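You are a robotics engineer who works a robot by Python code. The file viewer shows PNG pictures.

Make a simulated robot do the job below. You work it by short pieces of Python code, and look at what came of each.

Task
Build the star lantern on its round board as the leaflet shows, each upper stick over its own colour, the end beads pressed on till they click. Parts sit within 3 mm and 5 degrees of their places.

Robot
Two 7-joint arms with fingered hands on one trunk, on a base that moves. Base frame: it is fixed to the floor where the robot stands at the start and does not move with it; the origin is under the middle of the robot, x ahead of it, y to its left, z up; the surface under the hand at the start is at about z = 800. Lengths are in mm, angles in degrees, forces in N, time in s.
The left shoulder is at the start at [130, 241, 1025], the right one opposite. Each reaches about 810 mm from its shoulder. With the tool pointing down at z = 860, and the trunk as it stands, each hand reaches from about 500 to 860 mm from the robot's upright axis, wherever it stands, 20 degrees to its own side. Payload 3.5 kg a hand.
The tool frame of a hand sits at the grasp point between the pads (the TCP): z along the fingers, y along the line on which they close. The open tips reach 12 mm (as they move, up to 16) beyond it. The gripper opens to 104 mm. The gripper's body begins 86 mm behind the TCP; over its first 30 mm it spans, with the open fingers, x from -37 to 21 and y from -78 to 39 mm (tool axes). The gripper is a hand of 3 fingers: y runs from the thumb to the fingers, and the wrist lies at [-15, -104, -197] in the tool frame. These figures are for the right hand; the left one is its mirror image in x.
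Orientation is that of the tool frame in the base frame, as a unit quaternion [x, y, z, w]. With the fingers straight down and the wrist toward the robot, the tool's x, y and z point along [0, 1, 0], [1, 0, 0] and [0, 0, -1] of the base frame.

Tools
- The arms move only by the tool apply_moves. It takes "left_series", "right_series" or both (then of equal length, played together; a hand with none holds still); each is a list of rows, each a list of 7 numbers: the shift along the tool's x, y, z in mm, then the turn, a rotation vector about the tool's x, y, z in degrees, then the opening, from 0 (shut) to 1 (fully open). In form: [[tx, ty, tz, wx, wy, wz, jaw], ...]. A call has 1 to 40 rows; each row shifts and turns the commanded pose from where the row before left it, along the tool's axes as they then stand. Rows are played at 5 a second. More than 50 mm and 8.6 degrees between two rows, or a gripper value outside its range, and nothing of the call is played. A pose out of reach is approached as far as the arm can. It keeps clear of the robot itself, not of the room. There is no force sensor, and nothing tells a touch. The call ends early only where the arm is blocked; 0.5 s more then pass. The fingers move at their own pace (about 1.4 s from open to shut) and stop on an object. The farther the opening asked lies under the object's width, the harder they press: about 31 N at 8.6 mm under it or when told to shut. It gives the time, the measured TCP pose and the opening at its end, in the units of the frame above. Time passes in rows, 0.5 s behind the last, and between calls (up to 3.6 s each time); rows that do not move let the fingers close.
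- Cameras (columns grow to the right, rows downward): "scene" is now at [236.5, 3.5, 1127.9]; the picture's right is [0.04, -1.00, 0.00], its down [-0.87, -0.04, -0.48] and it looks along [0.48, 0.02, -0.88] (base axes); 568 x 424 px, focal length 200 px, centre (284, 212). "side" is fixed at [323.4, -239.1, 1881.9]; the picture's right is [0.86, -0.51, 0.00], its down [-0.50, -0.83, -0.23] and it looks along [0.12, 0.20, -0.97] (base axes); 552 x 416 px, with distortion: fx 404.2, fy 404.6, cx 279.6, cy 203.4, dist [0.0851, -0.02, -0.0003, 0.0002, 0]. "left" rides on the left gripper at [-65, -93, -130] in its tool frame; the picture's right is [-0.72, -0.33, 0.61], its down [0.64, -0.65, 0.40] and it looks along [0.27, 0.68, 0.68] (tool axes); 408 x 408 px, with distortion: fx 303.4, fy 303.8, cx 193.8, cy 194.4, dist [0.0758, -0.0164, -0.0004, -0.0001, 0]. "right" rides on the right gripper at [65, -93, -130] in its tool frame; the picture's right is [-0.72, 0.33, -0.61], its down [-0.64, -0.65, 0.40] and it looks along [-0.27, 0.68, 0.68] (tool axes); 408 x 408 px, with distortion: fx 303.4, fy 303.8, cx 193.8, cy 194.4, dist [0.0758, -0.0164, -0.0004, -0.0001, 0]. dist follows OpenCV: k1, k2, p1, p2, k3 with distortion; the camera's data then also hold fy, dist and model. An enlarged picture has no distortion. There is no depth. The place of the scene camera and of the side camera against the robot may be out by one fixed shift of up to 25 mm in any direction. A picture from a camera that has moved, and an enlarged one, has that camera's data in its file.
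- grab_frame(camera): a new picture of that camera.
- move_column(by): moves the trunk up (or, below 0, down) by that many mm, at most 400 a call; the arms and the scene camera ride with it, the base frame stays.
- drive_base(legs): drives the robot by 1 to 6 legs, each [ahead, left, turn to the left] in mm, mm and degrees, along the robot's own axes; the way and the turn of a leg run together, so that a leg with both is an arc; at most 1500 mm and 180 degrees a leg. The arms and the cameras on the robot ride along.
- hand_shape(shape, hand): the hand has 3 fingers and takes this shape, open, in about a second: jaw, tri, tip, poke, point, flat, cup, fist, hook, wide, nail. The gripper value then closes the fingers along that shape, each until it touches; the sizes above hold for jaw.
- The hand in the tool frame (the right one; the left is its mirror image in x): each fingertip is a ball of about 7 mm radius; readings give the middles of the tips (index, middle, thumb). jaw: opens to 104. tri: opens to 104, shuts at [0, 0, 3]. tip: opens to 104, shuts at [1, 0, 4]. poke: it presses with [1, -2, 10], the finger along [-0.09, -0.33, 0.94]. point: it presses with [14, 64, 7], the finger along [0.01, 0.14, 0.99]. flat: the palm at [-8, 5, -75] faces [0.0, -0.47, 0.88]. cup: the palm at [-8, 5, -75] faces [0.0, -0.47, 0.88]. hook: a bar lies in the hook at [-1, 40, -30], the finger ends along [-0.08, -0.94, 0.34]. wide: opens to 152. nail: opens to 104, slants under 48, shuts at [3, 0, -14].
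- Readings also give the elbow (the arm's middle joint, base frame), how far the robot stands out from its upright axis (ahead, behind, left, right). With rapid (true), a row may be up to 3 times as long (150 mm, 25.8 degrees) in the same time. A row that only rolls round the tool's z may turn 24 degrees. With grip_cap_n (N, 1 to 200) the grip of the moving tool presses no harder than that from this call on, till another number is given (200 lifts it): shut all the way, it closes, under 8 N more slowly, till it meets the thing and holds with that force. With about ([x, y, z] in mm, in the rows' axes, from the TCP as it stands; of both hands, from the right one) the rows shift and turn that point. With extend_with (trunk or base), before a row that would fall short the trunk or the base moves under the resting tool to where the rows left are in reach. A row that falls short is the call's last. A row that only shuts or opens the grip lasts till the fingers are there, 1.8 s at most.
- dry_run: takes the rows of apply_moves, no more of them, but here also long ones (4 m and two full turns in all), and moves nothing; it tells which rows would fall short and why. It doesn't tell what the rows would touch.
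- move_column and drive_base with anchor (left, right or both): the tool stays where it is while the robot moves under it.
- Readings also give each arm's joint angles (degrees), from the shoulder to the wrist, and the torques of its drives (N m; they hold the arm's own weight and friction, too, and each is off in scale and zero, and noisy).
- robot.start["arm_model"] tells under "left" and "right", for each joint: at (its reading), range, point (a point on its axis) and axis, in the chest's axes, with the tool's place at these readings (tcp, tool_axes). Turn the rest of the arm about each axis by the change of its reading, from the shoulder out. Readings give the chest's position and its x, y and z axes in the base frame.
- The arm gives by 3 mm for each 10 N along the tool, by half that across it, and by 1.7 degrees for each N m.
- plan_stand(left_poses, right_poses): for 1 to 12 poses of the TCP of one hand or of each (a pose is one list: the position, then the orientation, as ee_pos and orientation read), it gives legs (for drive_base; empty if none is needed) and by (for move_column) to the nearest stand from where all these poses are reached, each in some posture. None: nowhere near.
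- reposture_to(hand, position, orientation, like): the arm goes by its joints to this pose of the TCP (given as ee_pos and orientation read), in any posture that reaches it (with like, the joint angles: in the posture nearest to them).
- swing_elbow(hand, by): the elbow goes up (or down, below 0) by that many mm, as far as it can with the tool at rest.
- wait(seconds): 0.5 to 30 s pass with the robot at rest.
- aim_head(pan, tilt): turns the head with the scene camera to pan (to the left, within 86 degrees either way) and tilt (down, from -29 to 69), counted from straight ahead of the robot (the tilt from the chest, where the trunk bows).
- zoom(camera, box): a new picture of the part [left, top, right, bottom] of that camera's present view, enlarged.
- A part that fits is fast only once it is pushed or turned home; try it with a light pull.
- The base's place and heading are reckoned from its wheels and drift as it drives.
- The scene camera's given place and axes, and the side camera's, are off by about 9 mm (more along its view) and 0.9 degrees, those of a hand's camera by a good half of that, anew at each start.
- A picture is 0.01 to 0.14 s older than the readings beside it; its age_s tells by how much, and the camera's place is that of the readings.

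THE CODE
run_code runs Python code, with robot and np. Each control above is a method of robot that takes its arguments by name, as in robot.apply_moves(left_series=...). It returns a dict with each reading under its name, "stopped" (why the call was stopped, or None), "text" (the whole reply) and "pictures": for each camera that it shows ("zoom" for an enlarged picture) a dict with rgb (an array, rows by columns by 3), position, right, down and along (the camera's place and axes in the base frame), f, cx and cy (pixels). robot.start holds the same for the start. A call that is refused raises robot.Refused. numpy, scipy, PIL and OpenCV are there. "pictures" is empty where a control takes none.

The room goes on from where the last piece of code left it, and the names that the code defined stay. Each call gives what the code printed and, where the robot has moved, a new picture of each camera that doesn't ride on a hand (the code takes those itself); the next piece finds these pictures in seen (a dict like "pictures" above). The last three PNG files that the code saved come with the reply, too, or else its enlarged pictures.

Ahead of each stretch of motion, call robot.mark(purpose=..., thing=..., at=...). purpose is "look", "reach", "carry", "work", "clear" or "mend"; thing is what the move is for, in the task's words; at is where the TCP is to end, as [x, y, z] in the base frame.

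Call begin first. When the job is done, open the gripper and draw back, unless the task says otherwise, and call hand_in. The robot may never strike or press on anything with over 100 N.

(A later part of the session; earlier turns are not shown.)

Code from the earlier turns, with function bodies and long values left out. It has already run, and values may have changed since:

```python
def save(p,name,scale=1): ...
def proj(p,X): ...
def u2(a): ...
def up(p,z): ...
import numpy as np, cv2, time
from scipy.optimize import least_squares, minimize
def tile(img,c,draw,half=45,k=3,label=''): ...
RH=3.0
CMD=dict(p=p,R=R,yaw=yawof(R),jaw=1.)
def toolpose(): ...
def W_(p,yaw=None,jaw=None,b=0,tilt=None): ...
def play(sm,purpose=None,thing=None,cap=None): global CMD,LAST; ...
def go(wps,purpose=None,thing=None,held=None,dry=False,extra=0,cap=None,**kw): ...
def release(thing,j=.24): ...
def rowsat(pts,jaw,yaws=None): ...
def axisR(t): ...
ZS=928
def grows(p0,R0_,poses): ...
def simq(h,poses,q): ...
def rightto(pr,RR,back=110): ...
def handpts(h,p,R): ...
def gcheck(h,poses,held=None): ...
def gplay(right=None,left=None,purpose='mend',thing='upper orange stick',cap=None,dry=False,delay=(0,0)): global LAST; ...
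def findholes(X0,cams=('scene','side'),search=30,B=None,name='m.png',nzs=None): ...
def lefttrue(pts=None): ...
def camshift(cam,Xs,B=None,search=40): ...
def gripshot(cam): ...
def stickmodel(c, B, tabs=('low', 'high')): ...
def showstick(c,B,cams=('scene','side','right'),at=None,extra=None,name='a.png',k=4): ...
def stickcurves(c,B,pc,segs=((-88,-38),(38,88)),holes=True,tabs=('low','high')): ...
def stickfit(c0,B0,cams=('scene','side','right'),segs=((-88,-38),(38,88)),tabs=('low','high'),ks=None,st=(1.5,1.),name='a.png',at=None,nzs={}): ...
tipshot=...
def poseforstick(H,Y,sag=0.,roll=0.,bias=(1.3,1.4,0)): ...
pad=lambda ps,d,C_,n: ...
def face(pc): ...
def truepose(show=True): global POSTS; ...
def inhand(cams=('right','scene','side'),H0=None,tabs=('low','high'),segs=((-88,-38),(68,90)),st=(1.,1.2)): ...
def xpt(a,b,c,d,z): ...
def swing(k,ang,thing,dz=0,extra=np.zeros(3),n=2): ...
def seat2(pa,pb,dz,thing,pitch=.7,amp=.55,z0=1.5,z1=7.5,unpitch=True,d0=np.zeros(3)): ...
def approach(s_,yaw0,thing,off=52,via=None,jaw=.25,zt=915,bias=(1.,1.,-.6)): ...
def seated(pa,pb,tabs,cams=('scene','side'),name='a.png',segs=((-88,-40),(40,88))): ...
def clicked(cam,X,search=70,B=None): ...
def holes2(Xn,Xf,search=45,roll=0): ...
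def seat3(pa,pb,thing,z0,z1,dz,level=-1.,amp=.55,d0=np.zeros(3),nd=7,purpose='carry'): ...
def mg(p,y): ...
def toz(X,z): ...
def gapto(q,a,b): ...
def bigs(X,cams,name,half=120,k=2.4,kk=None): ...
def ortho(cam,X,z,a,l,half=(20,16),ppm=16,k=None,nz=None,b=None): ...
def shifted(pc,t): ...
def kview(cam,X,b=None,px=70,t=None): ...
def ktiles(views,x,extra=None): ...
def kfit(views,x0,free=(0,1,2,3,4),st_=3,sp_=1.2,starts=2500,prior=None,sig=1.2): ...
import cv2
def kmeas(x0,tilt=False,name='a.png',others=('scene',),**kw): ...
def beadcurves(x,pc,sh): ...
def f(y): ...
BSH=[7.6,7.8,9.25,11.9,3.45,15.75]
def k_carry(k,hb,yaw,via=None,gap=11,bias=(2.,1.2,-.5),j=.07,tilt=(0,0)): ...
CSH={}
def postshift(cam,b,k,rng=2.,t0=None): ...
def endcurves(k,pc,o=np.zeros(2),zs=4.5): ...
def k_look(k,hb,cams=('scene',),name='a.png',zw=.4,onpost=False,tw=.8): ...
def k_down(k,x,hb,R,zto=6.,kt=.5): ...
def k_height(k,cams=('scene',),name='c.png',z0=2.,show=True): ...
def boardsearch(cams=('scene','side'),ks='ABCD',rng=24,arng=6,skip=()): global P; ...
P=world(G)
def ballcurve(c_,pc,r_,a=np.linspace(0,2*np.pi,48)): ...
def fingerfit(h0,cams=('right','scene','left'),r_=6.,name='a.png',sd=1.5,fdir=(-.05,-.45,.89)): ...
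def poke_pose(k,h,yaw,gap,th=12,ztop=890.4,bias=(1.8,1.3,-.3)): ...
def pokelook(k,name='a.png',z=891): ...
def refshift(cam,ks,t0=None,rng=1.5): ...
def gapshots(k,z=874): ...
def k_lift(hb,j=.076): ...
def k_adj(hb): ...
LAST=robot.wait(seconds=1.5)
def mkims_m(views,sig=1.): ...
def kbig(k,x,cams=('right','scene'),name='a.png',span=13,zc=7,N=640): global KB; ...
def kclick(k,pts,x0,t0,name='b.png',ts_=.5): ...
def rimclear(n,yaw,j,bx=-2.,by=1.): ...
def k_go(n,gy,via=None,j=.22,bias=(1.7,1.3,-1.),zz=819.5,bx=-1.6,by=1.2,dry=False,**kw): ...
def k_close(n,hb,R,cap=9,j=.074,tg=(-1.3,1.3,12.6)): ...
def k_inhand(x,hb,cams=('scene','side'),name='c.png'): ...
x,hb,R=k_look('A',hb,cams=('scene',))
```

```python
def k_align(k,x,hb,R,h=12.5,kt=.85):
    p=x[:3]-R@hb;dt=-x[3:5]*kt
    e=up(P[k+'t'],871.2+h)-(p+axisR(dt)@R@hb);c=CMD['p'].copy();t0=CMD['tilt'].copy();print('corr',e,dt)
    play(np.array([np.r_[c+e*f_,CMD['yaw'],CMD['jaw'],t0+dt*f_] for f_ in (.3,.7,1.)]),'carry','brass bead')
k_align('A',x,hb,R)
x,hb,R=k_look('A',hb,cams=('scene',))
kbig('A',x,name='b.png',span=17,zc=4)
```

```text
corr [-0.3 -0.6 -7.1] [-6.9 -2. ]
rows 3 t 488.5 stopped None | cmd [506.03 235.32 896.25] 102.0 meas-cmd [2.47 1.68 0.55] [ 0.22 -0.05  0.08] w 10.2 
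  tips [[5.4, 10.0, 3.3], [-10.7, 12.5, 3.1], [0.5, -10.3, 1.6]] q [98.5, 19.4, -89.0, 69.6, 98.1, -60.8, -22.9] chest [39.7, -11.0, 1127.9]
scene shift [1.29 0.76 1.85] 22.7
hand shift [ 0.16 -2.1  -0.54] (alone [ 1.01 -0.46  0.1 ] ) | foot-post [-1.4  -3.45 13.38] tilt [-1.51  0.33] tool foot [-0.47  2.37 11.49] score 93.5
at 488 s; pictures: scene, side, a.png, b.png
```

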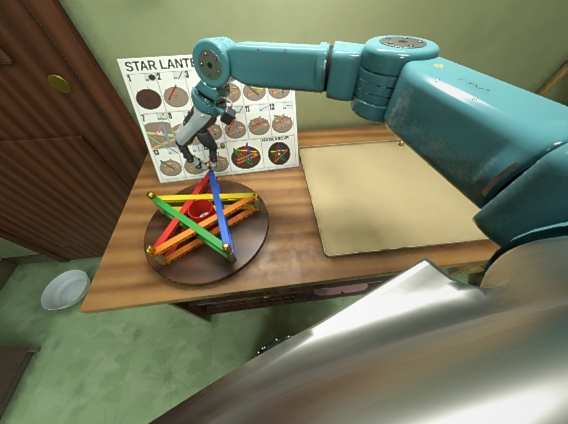

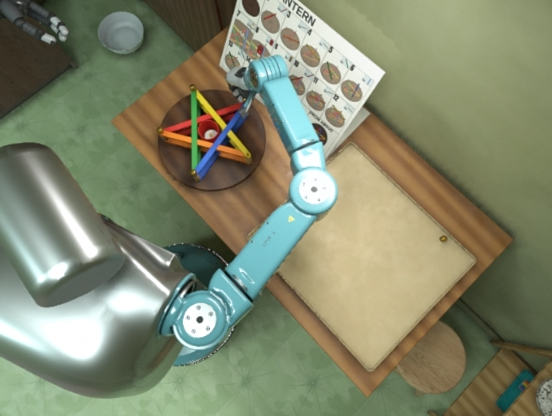

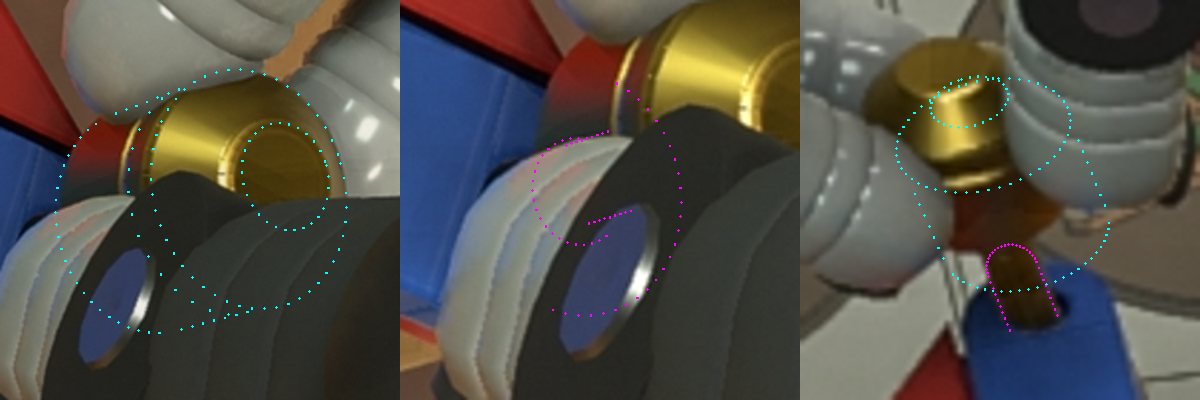

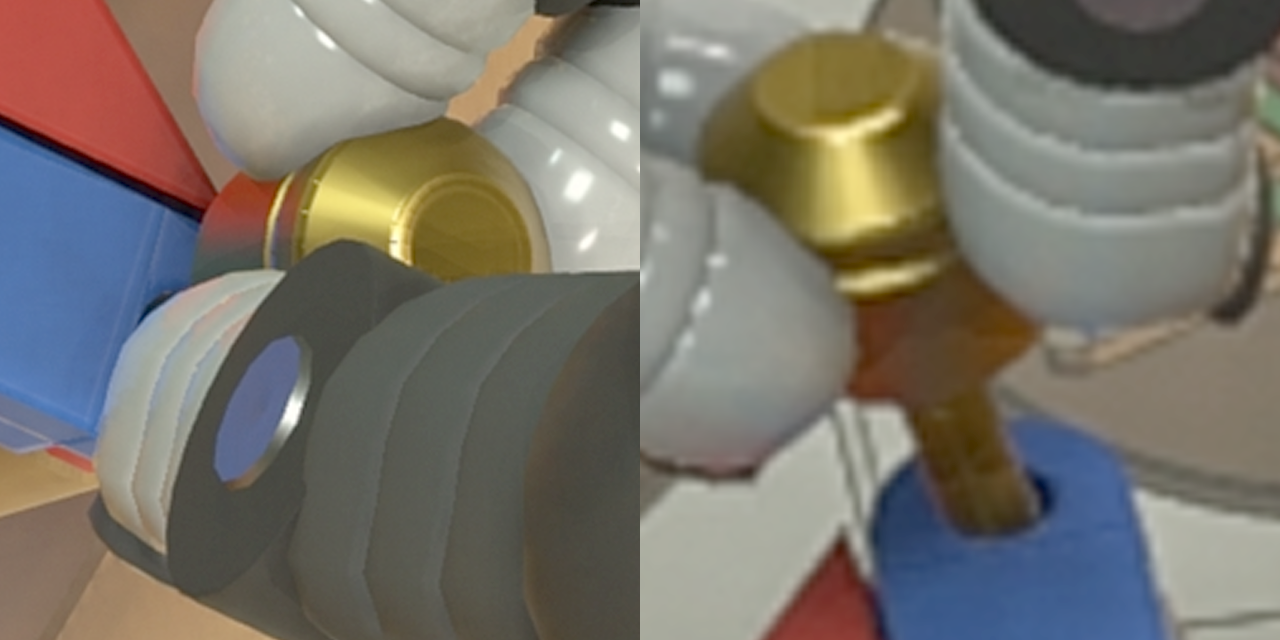

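```python
def kclick2(k,pts,x0,t0,s0,hb0=None,name='b.png',ts_=.8):
    a=np.linspace(0,2*np.pi,400)
    C={'foot':(BSH[0],0),'seam':(BSH[1],BSH[2]),'sh':(BSH[1],BSH[3]),'top':(BSH[4],BSH[5])};T=up(P[k+'t'],871.2);p,R=toolpose()
    def cur(w,cam,n):
        pc,M,_=KB[cam];pc=shifted(pc,w[5:8] if cam=='right' else w[8:11])
        if n in C:
            r_,z_=C[n];Q=w[:3]+np.c_[r_*np.cos(a),r_*np.sin(a),z_+0*a]@axisR(w[3:5]).T
        elif n=='base': Q=T+np.c_[2.3*np.cos(a),2.3*np.sin(a),0*a]
        elif n=='hole': Q=T+np.c_[RH*np.cos(a)+w[11],RH*np.sin(a)+w[12],0*a]
        elif n=='end': Q=T+np.c_[6.9*np.cos(a)+w[11],6.9*np.sin(a)+w[12],0*a]
        else:
            v=pc['position']-T;e1=np.cross([0,0,1.],v);e1/=np.linalg.norm(e1);Q=T+e1*2.3*(1 if n=='pr' else -1)+np.linspace(-1,9,100)[:,None]*[0,0,1.]
        return proj(pc,Q)@M[:,:2].T+M[:,2]
    def res(w):
        o=[]
        for cam in pts:
            for n,L in pts[cam].items():
                q=cur(w,cam,n);d=np.gradient(q,axis=0);nr=np.c_[-d[:,1],d[:,0]]/np.linalg.norm(d,axis=1)[:,None]
                for u in np.array(L,float):
                    i=np.argmin(np.linalg.norm(q-u,axis=1));o.append((u-q[i])@nr[i]/4.)
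        o=np.r_[o,(w[5:8]-t0)/ts_,(w[8:11]-s0)/.6,w[11:13]/.4]
        return o if hb0 is None else np.r_[o,((w[:3]-w[5:8]-p)@R-hb0)/.8]
    s=least_squares(res,np.r_[x0,t0,s0,0,0],loss='soft_l1');w=s.x;ims=[]
    for cam in KB:
        im=KB[cam][2].copy()
        for n in list(C)+['hole','end','pl','pr']:
            for u in cur(w,cam,n)[::4]: cv2.circle(im,(int(u[0]),int(u[1])),1,(0,255,255) if n in C else (255,0,255),-1)
        ims.append(im)
    save(np.hstack(ims),name);hb=(w[:3]-w[5:8]-p)@R;sd=np.sqrt(np.diag(np.linalg.inv(s.jac.T@s.jac)))
    with np.printoptions(precision=2): print('foot-post',w[:3]-T,'sd',sd[:3],'tilt',w[3:5],'hand shift',w[5:8],'scene',w[8:11],'tool foot',hb,'cost',round(s.cost,1))
    return w[:5],hb,R
pts={'right':{'foot':[(192,262),(200,225),(218,192)],'seam':[(270,258),(272,220),(290,182)],'top':[(405,245),(412,212),(440,187),(485,183),(520,215),(528,255)],'sh':[(445,120),(485,137),(520,175),(545,225)],'hole':[(147,312),(155,299),(168,294)]},
'scene':{'foot':[(215,398),(270,403),(340,382),(392,338)],'seam':[(205,280),(250,281),(295,262)],'top':[(115,92),(140,55),(200,37),(262,48),(275,75),(240,112),(180,122),(135,115)],'sh':[(62,150),(72,115),(290,50)],
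'pl':[(268,418),(285,462),(302,505)],'pr':[(355,402),(375,450),(393,492)],'hole':[(412,495),(400,472),(392,522),(350,535)],'end':[(233,525),(250,478),(400,418),(450,428),(485,465)]}}
p,R=toolpose();hb0=np.array([-2.86,4.86,11.97])
x,hb,R=kclick2('A',pts,np.r_[p+R@hb0+[.5,0,0],1.,0],np.array([.5,0,.3]),-np.array([1.22,.78,1.79]),hb0)
```

```text
foot-post [-0.26 -0.03 14.08] sd [0.45 0.43 0.36] tilt [ 3.95 -0.96] hand shift [ 1.05 -0.04  0.95] scene [-1.39 -0.65 -1.67] tool foot [-0.99  3.73 12.12] cost 22.6
at 488 s; pictures: b.png
```

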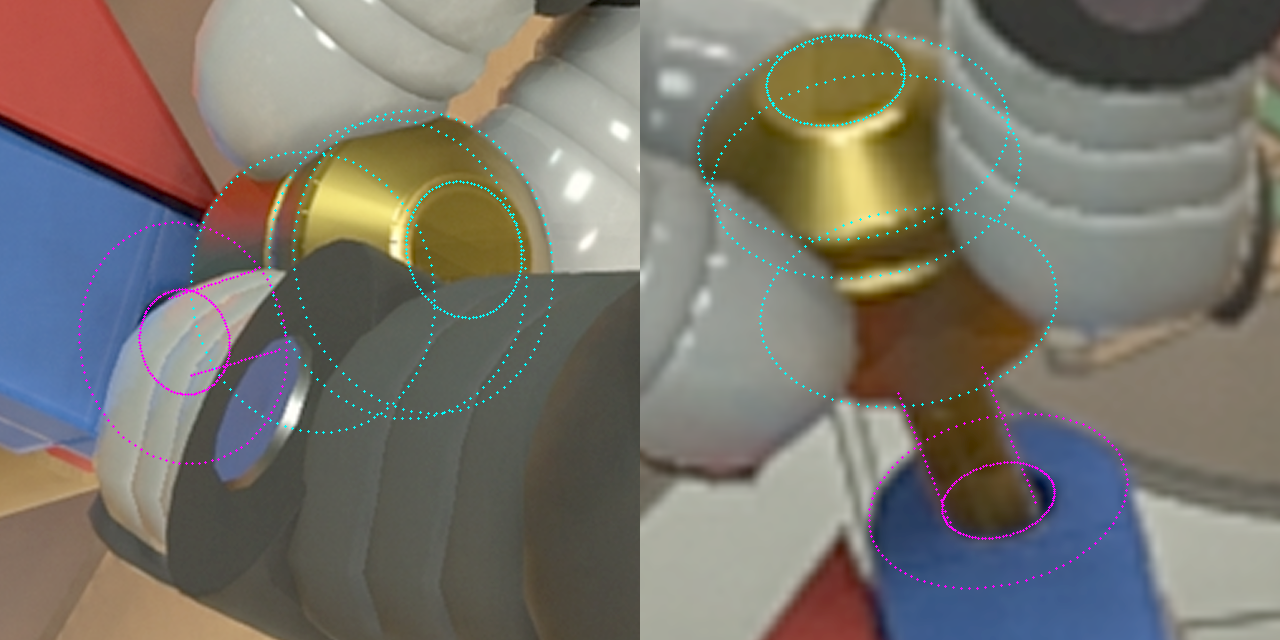

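```python
CSH['sceneA']=np.array([0,.1,.1])
k_down('A',x,hb,R,zto=5.,kt=.6)
y,_=k_height('A',cams=('scene',))
kbig('A',np.r_[P['At'][:2],876,0,0],name='b.png',span=17,zc=5)
```

```text
corr [0.4 0.6 0. ] [-2.4  0.6]
rows 4 t 489.5 stopped None | cmd [506.42 235.87 887.17] 102.0 meas-cmd [ 1.98  1.63 -0.37] [ 0.43  0.06 -0.02] w 10.6 
  tips [[5.4, 10.0, 3.3], [-10.7, 12.5, 3.1], [0.5, -10.3, 1.6]] q [98.0, 17.3, -89.3, 66.3, 98.6, -62.6, -23.9] chest [39.8, -11.1, 1127.9]
A foot above stick [ 4.36 -0.05  0.08 -0.25 -0.26] score 49.1
at 490 s; pictures: scene, side, c.png, b.png
```

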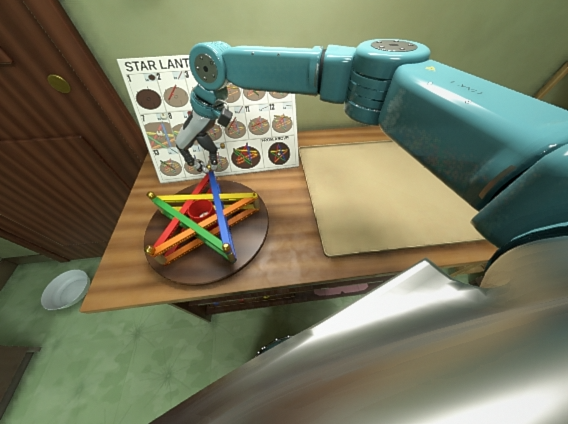

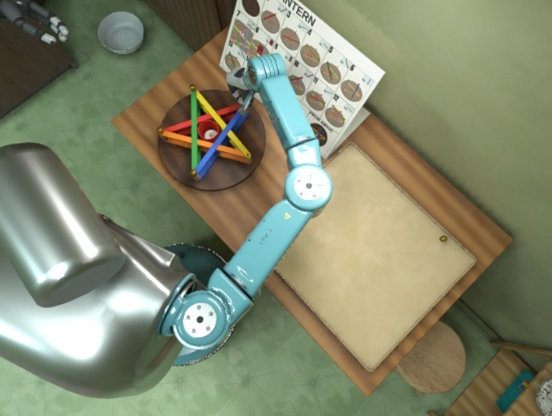

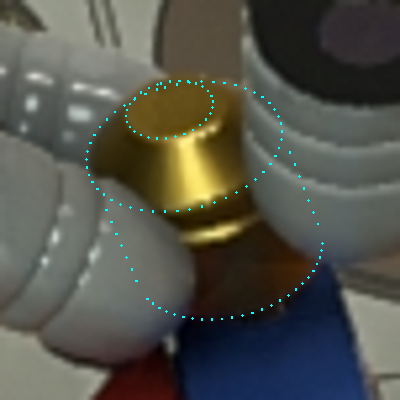

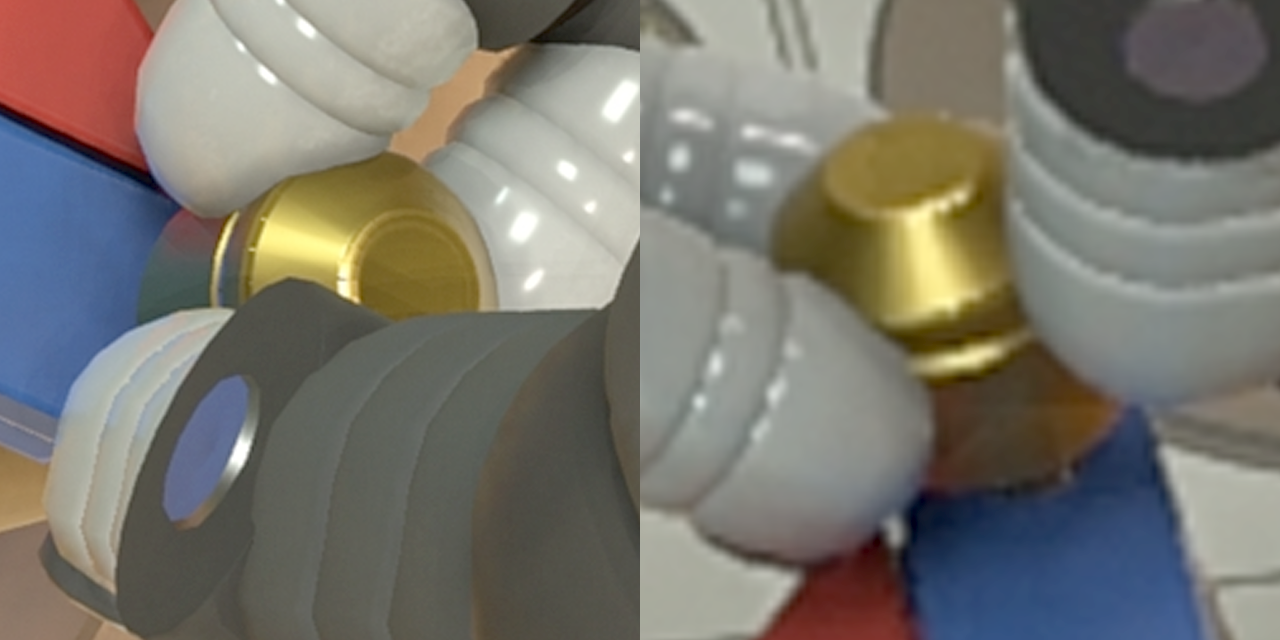

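```python
release('brass bead',.19)
k_height('A',cams=('scene',),show=False)
via=[W_([520,-10,ZS+6],62,.21,b=90)]
try:
    r=k_go('k2',-76,via=via,j=.21,dry=True)
    print(type(r), r if not isinstance(r,np.ndarray) else r.round(0))
except Exception as e: print('ERR',e)
```

```text
rows 1 t 491.0 stopped None | cmd [506.42 235.87 887.17] 102.0 meas-cmd [ 1.88  1.73 -0.27] [ 0.43  0.06 -0.02] w 21.3 
  tips [[5.3, 17.6, 3.6], [-11.0, 16.2, 3.3], [0.1, -17.5, 2.7]] q [98.0, 17.3, -89.3, 66.3, 98.6, -62.6, -23.9] chest [39.8, -11.1, 1127.9]
A foot above stick [ 3.1  -0.02  0.03 -0.12 -0.64] score 59.2
DRY 31 every row is in reach [ 55.6 155.3 103.9  74. ]
<class 'numpy.ndarray'> [[ 506.  236.  895.  102.    0.   -9.   -1.]
 [ 506.  236.  914.  102.    0.   -7.   -1.]
 [ 507.  234.  931.  102.    0.   -1.   -0.]
 [ 509.  192.  934.   95.    0.    0.    0.]
 [ 511.  150.  934.   88.    0.    0.    0.]
 [ 514.  107.  934.   81.    0.    0.    0.]
 [ 516.   64.  934.   74.    0.    0.    0.]
 [ 521.   24.  933.   66.    0.    0.    0.]
 [ 530.  -10.  932.   58.    0.    0.    0.]
 [ 541.  -36.  931.   51.    0.    0.    0.]
 [ 554.  -56.  929.   43.    0.    0.    0.]
 [ 568.  -75.  926.   35.    0.    0.    0.]
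 [ 582.  -94.  924.   27.    0.    0.    0.]
 [ 596. -113.  922.   19.    0.    0.    0.]
 [ 610. -132.  920.   11.    0.    0.    0.]
 [ 624. -150.  917.    3.    0.    0.    0.]
 [ 638. -169.  915.   -5.    0.    0.    0.]
 [ 652. -188.  913.  -12.    0.    0.    0.]
 [ 666. -207.  911.  -20.    0.    0.    0.]
 [ 680. -226.  909.  -28.    0.    0.    0.]
 [ 694. -244.  906.  -36.    0.    0.    0.]
 [ 708. -263.  904.  -44.    0.    0.    0.]
 [ 721. -282.  902.  -52.    0.    0.    0.]
 [ 735. -301.  900.  -60.    0.    0.    0.]
 [ 748. -318.  898.  -67.    0.    0.    0.]
 [ 758. -332.  891.  -72.    0.    0.    0.]
 [ 764. -339.  867.  -76.    0.    0.    0.]
 [ 764. -340.  847.  -76.    0.    0.    0.]
 [ 764. -340.  832.  -76.    0.    0.    0.]
 [ 764. -340.  823.  -76.    0.    0.    0.]
 [ 764. -340.  820.  -76.    0.    0.    0.]]
at 491 s; pictures: scene, side, 5597_zoom.png
```

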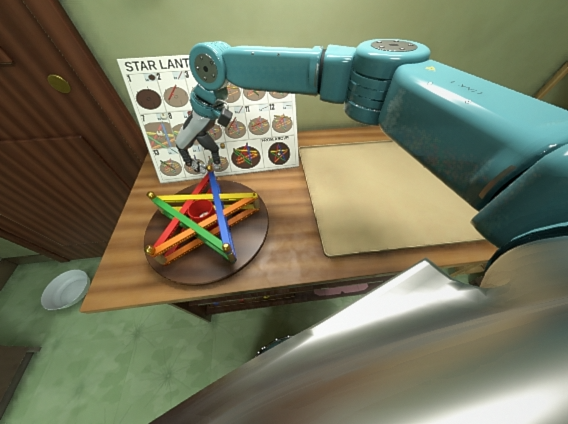

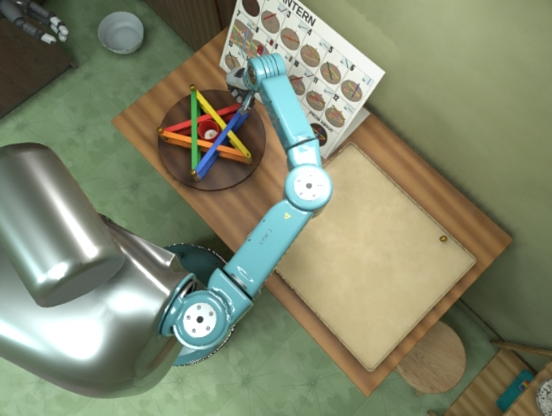

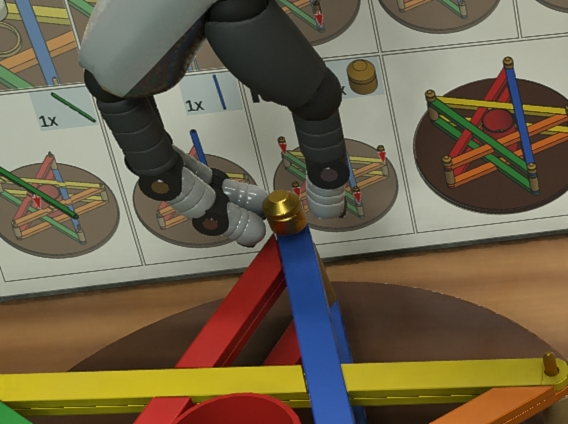

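```python
x,hb,ht,R=k_go('k2',-77,via=via,j=.21,bias=(1.8,1.3,-1.5),zz=820.5)
p,R=toolpose();tips=np.array(LAST['right_fingertips']);print(LAST['right_elbow'])
tipshot('right',p,R,tips,('right','scene','side'),up(P['k2'],816),name='b.png')
```

```text
rows 31 t 497.5 stopped None | cmd [ 764.38 -340.1   822.  ] -77.0 meas-cmd [ 2.32  1.3  -1.6 ] [ 0.01 -0.11  0.21] w 24.2 
  tips [[6.5, 17.9, 3.2], [-11.1, 17.7, 4.0], [0.0, -18.8, 3.0]] q [89.4, 57.3, -93.4, 46.4, 57.7, -83.1, 104.7] chest [39.8, -11.1, 1128.0]
bead [ 765.91 -338.7   806.43    0.      0.  ] score 42.1 tool foot [-0.78 -0.28 13.97] top [-0.75 -0.28 -1.93]
[464.3, -309.9, 1082.5]
at 498 s; pictures: scene, side, a.png, b.png
```

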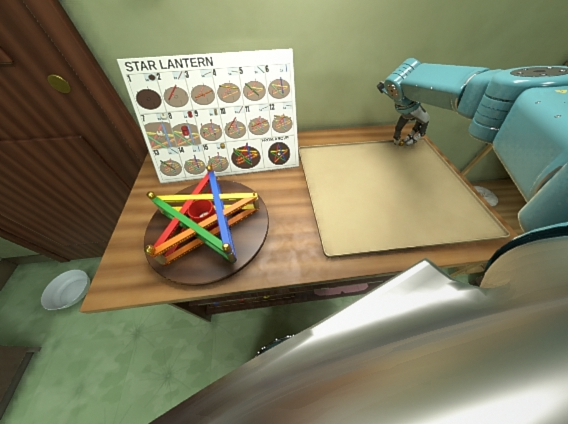

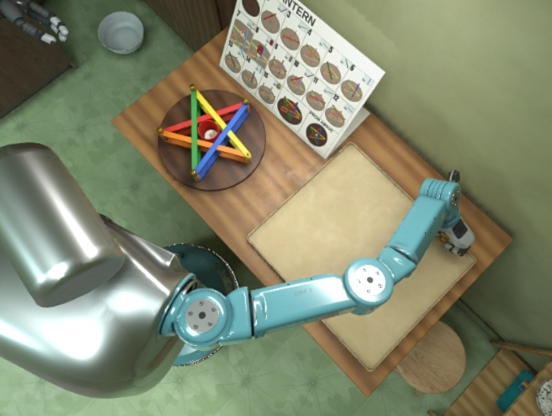

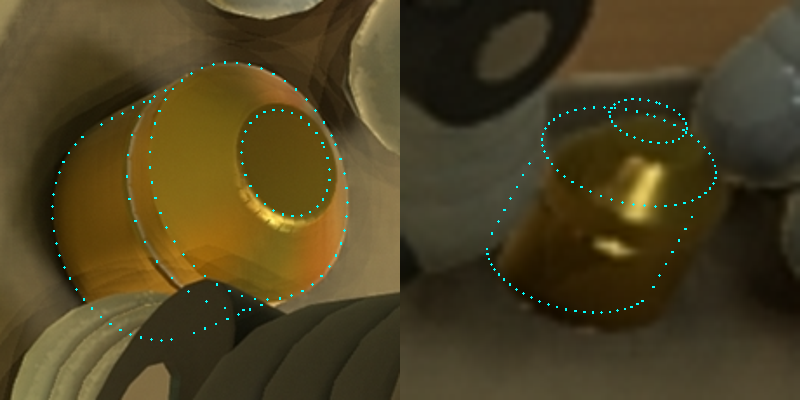

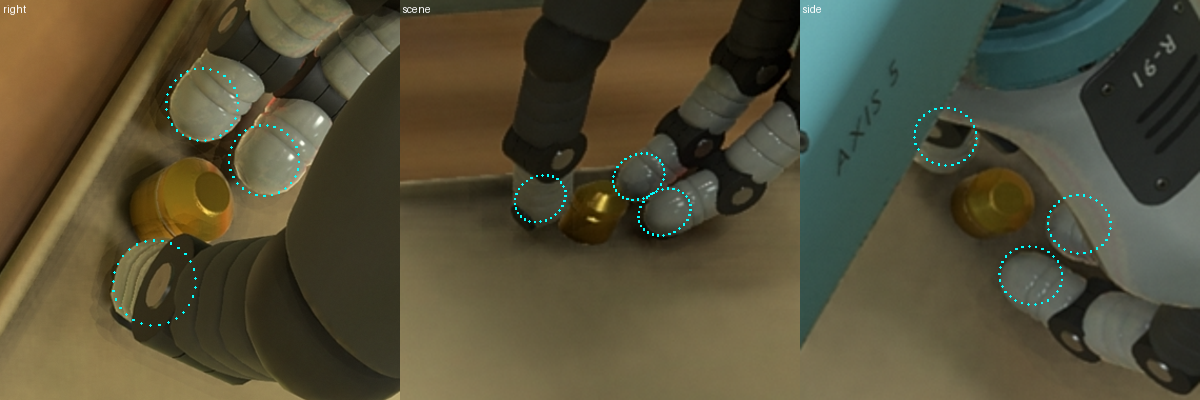

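```python
k_close('k2',hb,R,tg=(-1.4,.8,12.5))
x,hb,ht,R=k_lift(np.array([-1.8,1.2,12.4]),.074)
```

```text
shift [ 0.4  1.2 -1.5]
rows 3 t 499.1 stopped None | cmd [ 764.75 -338.9   820.53] -77.0 meas-cmd [ 1.45  1.2  -0.63] [ 0.03 -0.23  0.21] w 11.2 
  tips [[6.3, 13.2, 3.9], [-11.1, 11.3, 3.7], [-0.4, -11.9, 1.6]] q [89.3, 57.2, -93.3, 46.5, 57.6, -83.0, 104.8] chest [39.8, -11.1, 1128.0]
rows 3 t 500.2 stopped None | cmd [ 764.75 -338.9   845.53] -77.0 meas-cmd [1.55 2.3  0.37] [ 0.03 -0.23  0.21] w 10.4 
  tips [[5.9, 11.4, 3.0], [-11.1, 11.3, 3.7], [-0.6, -10.9, 3.4]] q [92.1, 58.6, -92.5, 48.9, 56.6, -86.3, 103.8] chest [39.8, -11.1, 1128.0]
bead [ 766.07 -337.21  834.04   -0.66    1.7 ] score 35.9 tool foot [-0.41  0.54 11.86] top [ 0.15  0.47 -4.03]
at 500 s; pictures: scene, side, a.png
```

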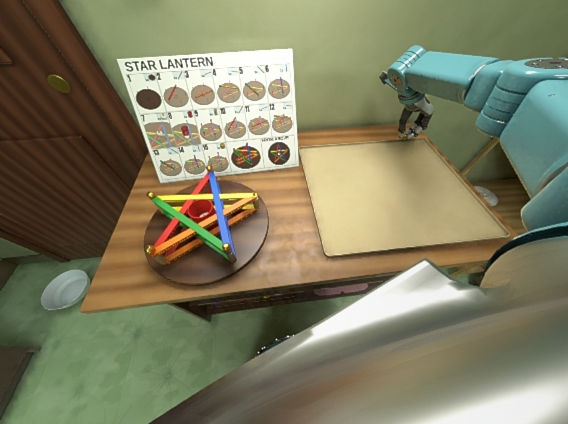

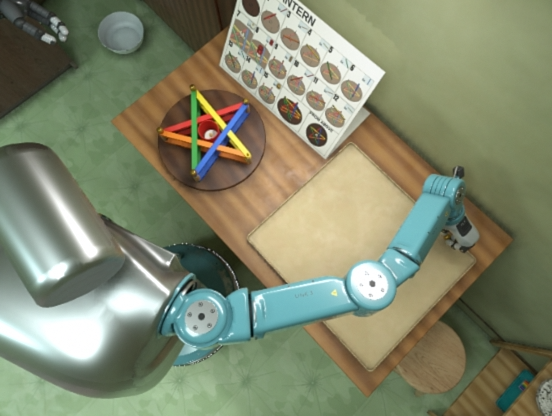

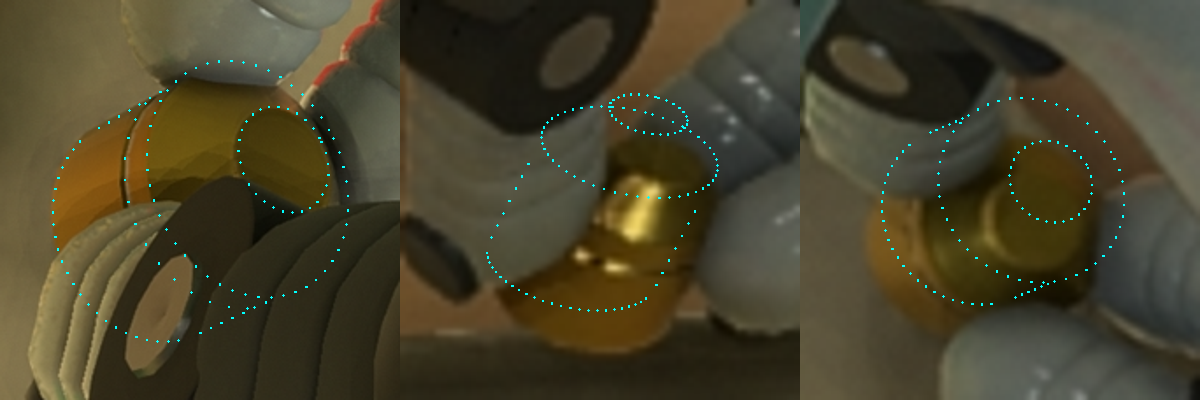

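```python
hb=np.array([-1.6,1.8,12.])
k_carry('C',hb,92,j=.074,gap=10,via=[W_([560,-95,ZS+8],30,.074,b=90)],bias=(1.8,1.,0))
x,hb,R=k_look('C',hb,cams=('scene',))
kbig('C',x,name='b.png',span=19,zc=-1)
```

```text
rows 29 t 506.4 stopped None | cmd [435.96 107.99 903.4 ] 92.0 meas-cmd [ 1.44  2.51 -1.1 ] [ 0.11  0.12 -0.05] w 11.0 
  tips [[5.9, 11.4, 3.0], [-10.9, 11.0, 2.8], [-0.1, -10.5, 2.8]] q [100.6, 50.7, -94.3, 118.9, 80.7, -49.3, 10.8] chest [38.3, -11.2, 1129.2]
scene shift [1.64 0.44 1.53] 22.5
hand shift [1.35 0.11 1.15] (alone [1.1  0.04 0.25] ) | foot-post [-1.19 -0.66 20.01] tilt [ 3.31 -0.74] tool foot [ 0.63 -0.43 12.24] score 109.5
at 506 s; pictures: scene, side, a.png, b.png
```

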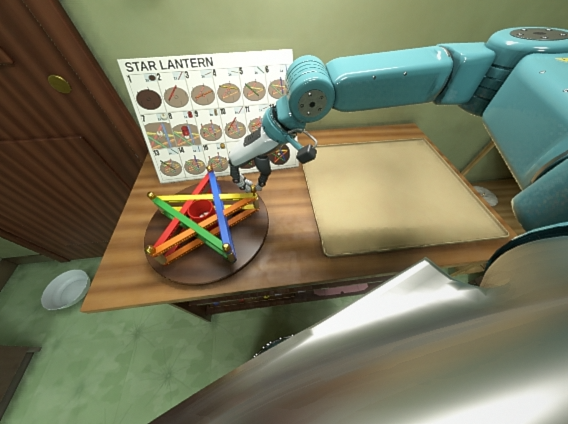

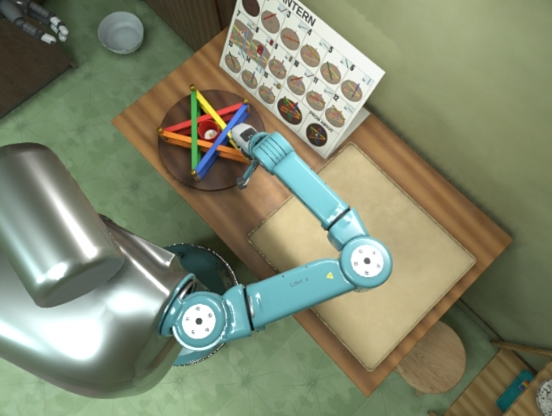

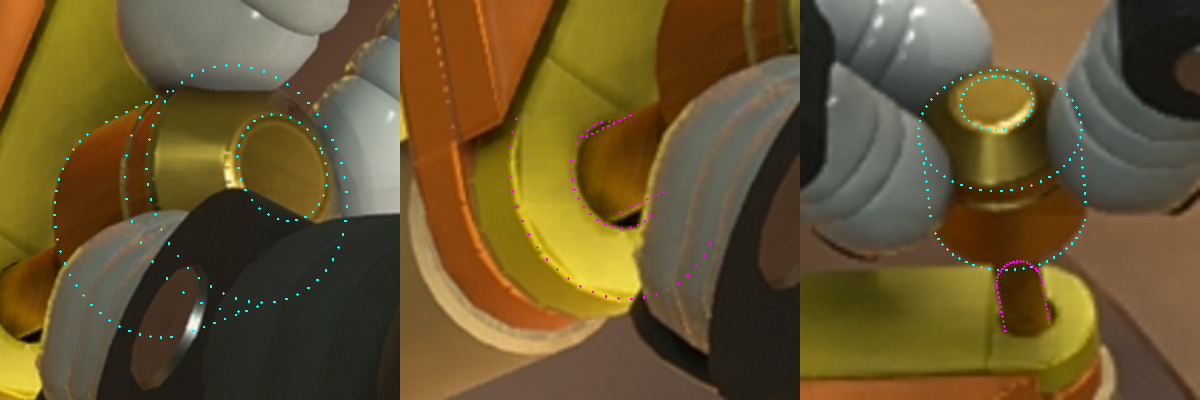

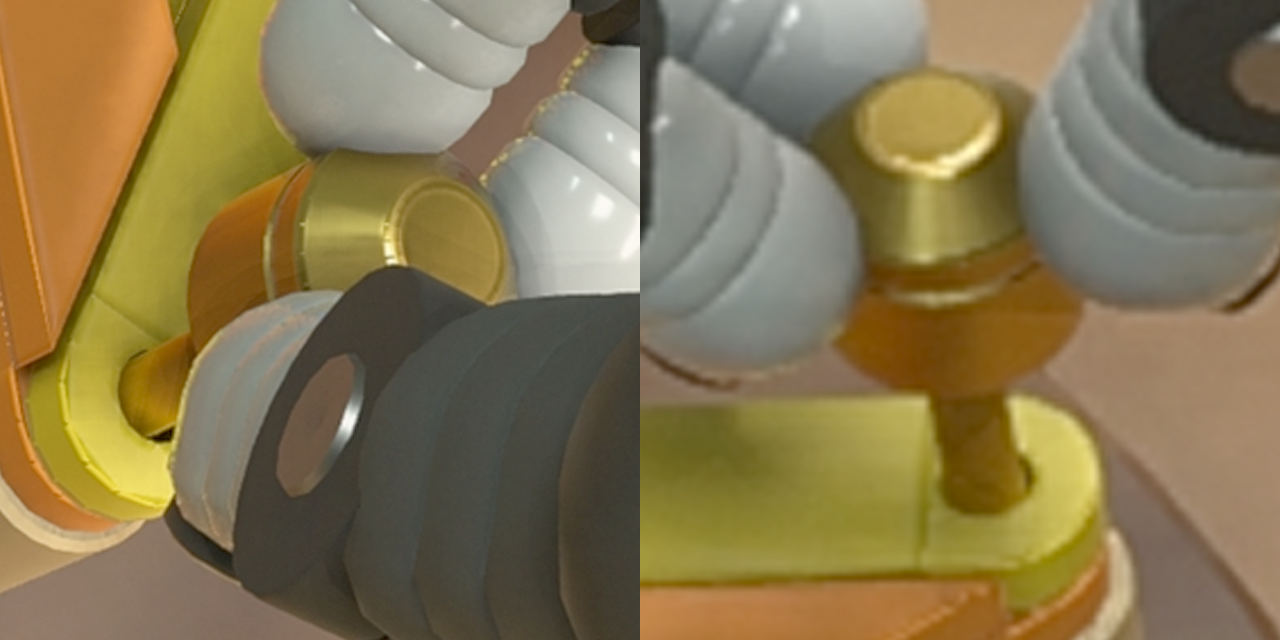

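```python
pts={'right':{'foot':[(190,320),(188,285),(197,245),(218,212)],'seam':[(272,290),(268,245),(280,195),(300,170)],'top':[(403,250),(407,215),(430,190),(465,192),(492,222),(500,262)],'sh':[(300,255),(303,205),(318,168),(460,163),(492,195),(512,250)],'hole':[(120,385),(130,358),(127,417),(150,438)],'end':[(62,385),(72,435),(100,478),(140,502)],'pl':[(150,349),(185,334)],'pr':[(150,436),(172,426)]},
'scene':{'foot':[(198,350),(240,385),(310,398),(380,380),(425,345)],'seam':[(245,297),(300,302),(355,288),(395,265)],'top':[(222,130),(240,92),(290,75),(335,88),(350,118),(325,155),(280,167),(240,158)],'sh':[(172,140),(200,100),(350,77),(385,95),(250,262),(300,266),(350,255)],
'pl':[(290,405),(297,450),(304,490)],'pr':[(365,402),(375,445),(385,485)],'hole':[(392,478),(383,455),(380,505),(340,517),(310,505)],'end':[(385,396),(430,410),(458,455),(462,500),(430,548),(380,568)]}}
p,R=toolpose();hb0=np.array([-.5,.5,12.])
x,hb,R=kclick2('C',pts,x,np.array([.8,0,.3]),-np.array([1.64,.44,1.53]),None)
```

```text
foot-post [-0.97 -0.57 17.31] sd [0.29 0.26 0.38] tilt [1.49 0.07] hand shift [ 1.01 -0.31  0.12] scene [-1.26 -0.57 -1.36] tool foot [ 0.05  0.07 13.92] cost 16.6
at 506 s; pictures: b.png
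```

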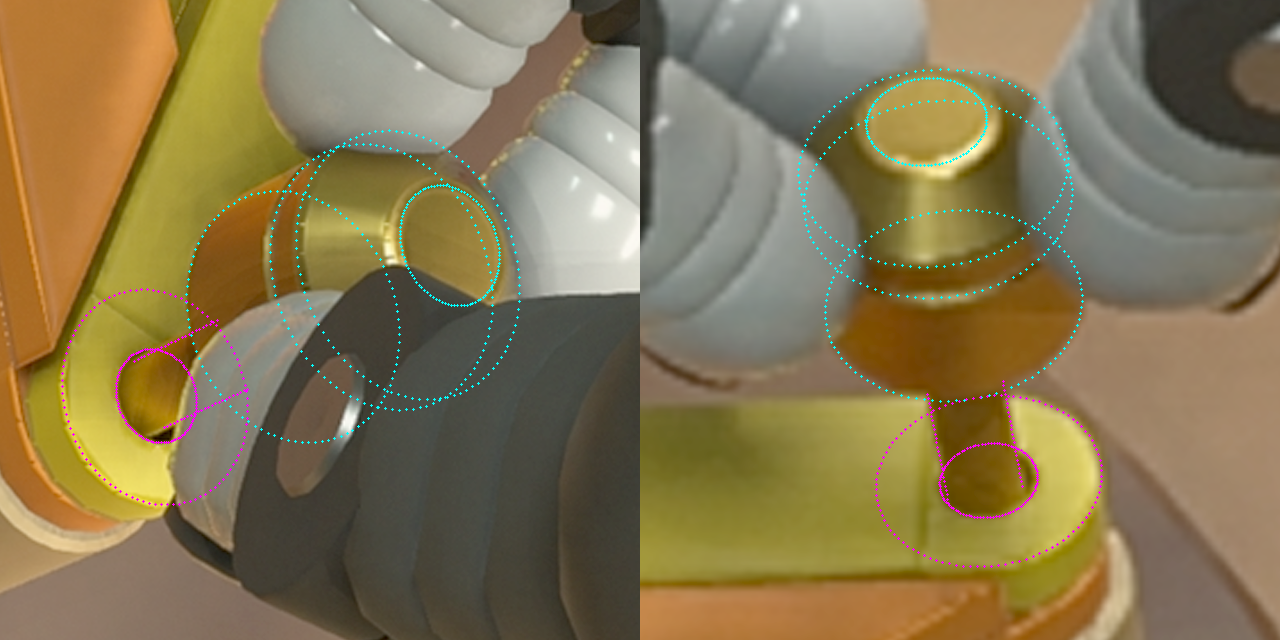

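```python
CSH['sceneC']=np.array([.35,-.1,.15])
k_down('C',x,hb,R,zto=4.6,kt=.5)
y,_=k_height('C',cams=('scene',))
kbig('C',np.r_[P['Ct'][:2],876,0,0],name='b.png',span=17,zc=5)
```

```text
corr [1.  0.7 0. ] [-0.7 -0. ]
rows 6 t 508.1 stopped None | cmd [436.93 108.74 890.7 ] 92.0 meas-cmd [ 1.17  1.16 -0.4 ] [0.17 0.03 0.06] w 11.2 
  tips [[5.9, 11.4, 3.0], [-10.9, 11.0, 2.8], [0.8, -11.5, 2.2]] q [99.3, 49.8, -95.0, 118.0, 79.1, -49.0, 11.1] chest [38.3, -11.2, 1129.2]
C foot above stick [ 3.62 -0.03  0.1  -1.74 -0.38] score 46.7
at 508 s; pictures: scene, side, c.png, b.png
```

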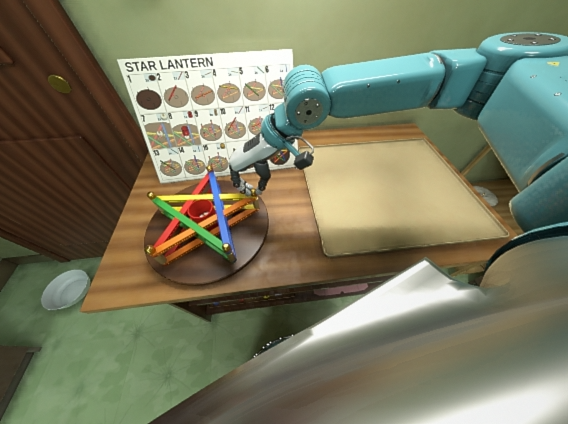

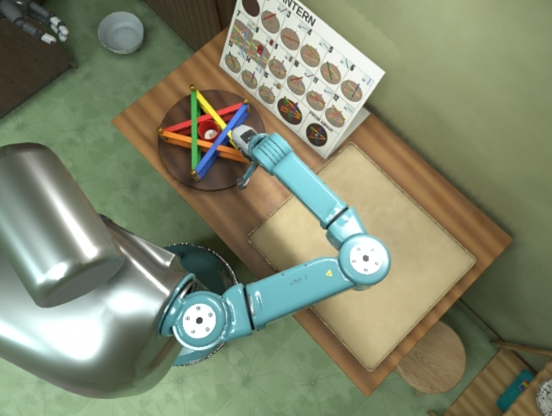

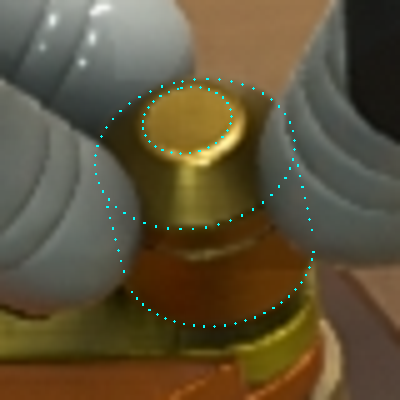

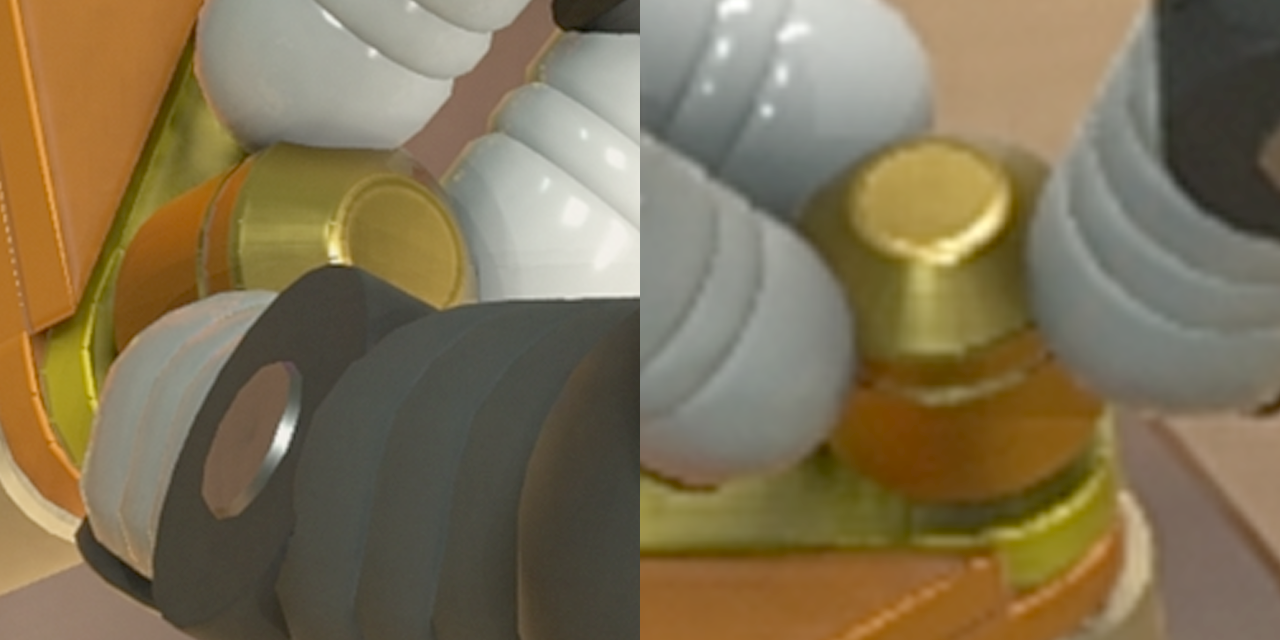

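```python
release('brass bead',.2)
def pk_pose(k,yaw,z,bias=(1.7,1.4,-.2),th=12):
    u=u2(yaw);t=np.array([u[1],-u[0]])*th
    return up(P[k+'t'],z)-2.5*u2(yaw+90)-2.8*u-np.array(bias),t
def pk_look(k,name='a.png'):
    p,R=toolpose();yaw=CMD['yaw'];v=kview('right',up(P[k+'t'],882))
    x,s=kfit([v],np.r_[P[k+'t'][:2],874.7,0,0],free=(0,1,2),sp_=1.,starts=800,prior=lambda x:1.*(x[2]-874.9)**2)
    e=up(x,p[2])-2.5*u2(yaw+90)-2.8*u2(yaw)-p;gap=p[2]-(x[2]+26.)
    with np.printoptions(precision=2): print('bead seen at',x[:3]-up(P[k+'t'],871.2),round(s,1),'trim',e,'gap',round(gap,1),'tips',LAST['right_fingertips'][0])
    pokelook(k,name);return e,gap
c=CMD['p'].copy()
go([W_(c+[0,0,23])],'clear','brass bead')
robot.mark(purpose='reach',thing='brass bead',at=up(P['Ct'],905).tolist())
LAST=robot.hand_shape(shape='poke',hand='right');CMD['jaw']=1.
T,t=pk_pose('C',98,905.);go([W_(T,98,1.,tilt=t)],'reach','brass bead',vend=5,cap=200)
e,gap=pk_look('C')
```

```text
rows 1 t 509.5 stopped None | cmd [436.93 108.74 890.7 ] 92.0 meas-cmd [ 0.97  1.26 -0.3 ] [0.17 0.03 0.18] w 21.5 
  tips [[6.0, 16.5, 3.6], [-10.8, 17.0, 2.5], [-0.5, -18.7, 3.4]] q [99.3, 49.8, -95.0, 118.0, 79.1, -49.0, 11.1] chest [38.3, -11.2, 1129.2]
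rows 3 t 510.4 stopped None | cmd [436.93 108.74 913.7 ] 92.0 meas-cmd [ 0.97  0.36 -1.1 ] [ 0.18 -0.09  0.06] w 21.9 
  tips [[6.0, 16.5, 3.6], [-10.8, 17.0, 2.5], [-0.5, -18.7, 3.4]] q [103.2, 50.1, -95.0, 118.6, 82.8, -50.4, 10.9] chest [39.0, -11.5, 1129.3]
rows 7 t 513.7 stopped None | cmd [440.47 107.02 905.2 ] 98.0 meas-cmd [2.23 0.78 0.  ] [-0.02 -0.16  0.06] w 0.1 
  tips [[2.0, 0.6, 2.6], [-9.2, -3.1, -46.7], [5.3, -2.3, -40.2]] q [95.7, 57.7, -92.8, 119.2, 88.6, -36.1, -6.9] chest [39.0, -11.6, 1129.3]
bead seen at [-1.18  0.57  3.22] 47.7 trim [-1.71  1.19  0.  ] gap 4.8 tips [2.0, 0.6, 2.6]
at 514 s; pictures: scene, side, a.png
```

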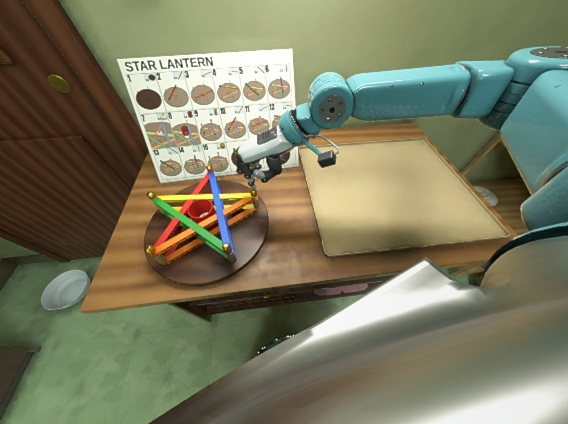

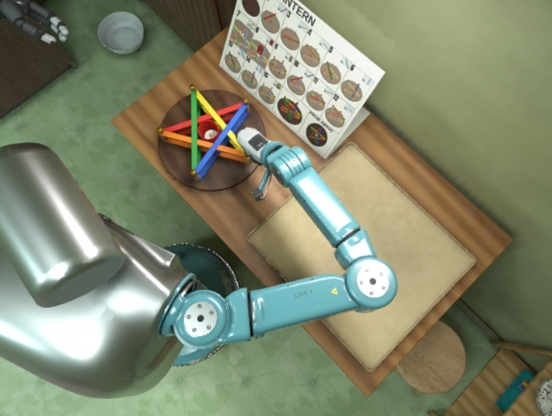

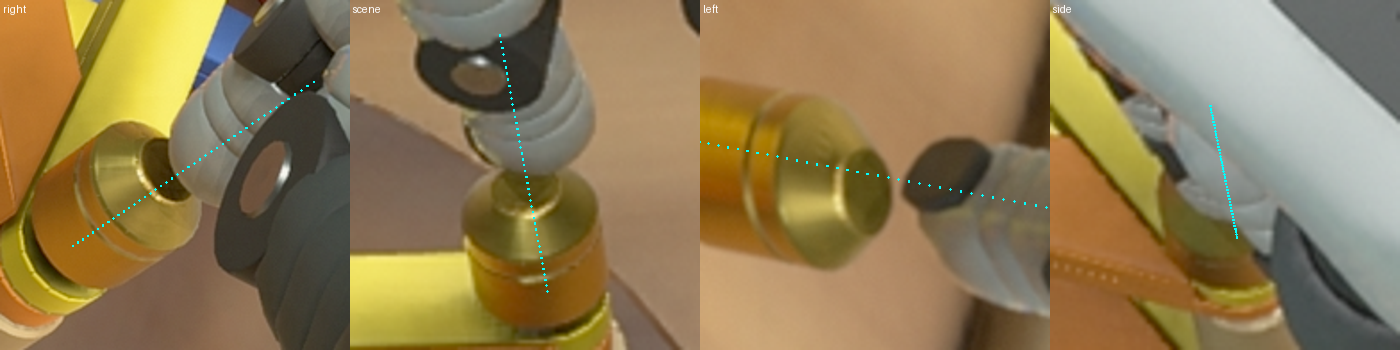

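```python
def heights(k,cams=('scene',)):
    return k_height(k,cams=cams,show=False)[0][0]
def pk_press(k,e,gap,over=9.5):
    c=CMD['p']+np.r_[e[:2],0];z0=toolpose()[0][2];m0=z0-CMD['p'][2]
    zs=[gap*.35,gap-.3,gap+2.8,gap+5.6,gap+over-1.3,gap+over]
    play(rowsat([c-[0,0,a] for a in zs],1.),'work','brass bead',cap=200)
    z1=toolpose()[0][2];print('hand sank',round(z0-z1,1),'(gap',round(gap,1),') force ~',round((z1-CMD['p'][2]-m0)/.3),'N')
    pokelook(k)
CSH['leftC']=CSH['left'];lf0=kview('left',up(P['Ct'],880),px=45,t=CSH['left'])
pk_press('C',np.array([-1.6,.5]),gap)
def pair(v0,k,cam='left',name='b.png'):
    v1=kview(cam,up(P[k+'t'],880),px=45,t=CSH['left'] if cam=='left' else None);ts=[]
    for z_,pc in (v0,v1):
        hf=int(pc['f']*20/np.linalg.norm(np.array(pc['position'])-P[k+'t']));ts.append(cv2.resize(tile((255*(z_['rgb']/255.)**.7).astype(np.uint8),proj(pc,up(P[k+'t'],878))[0],[],half=hf,k=250/hf),(500,500)))
    save(np.hstack(ts),name)
pair(lf0,'C')
```

```text
rows 6 t 515.3 stopped None | cmd [438.87 107.52 890.92] 98.0 meas-cmd [0.03 2.08 5.48] [ 0.43 -0.11 -0.06] w 0.1 
  tips [[1.7, -1.5, 3.0], [-9.2, -3.1, -46.7], [5.3, -2.3, -40.2]] q [94.2, 57.5, -93.1, 119.1, 87.0, -34.6, -6.6] chest [38.1, -10.7, 1128.5]
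hand sank 8.8 (gap 4.8 ) force ~ 18 N
at 515 s; pictures: scene, side, a.png, b.png
```

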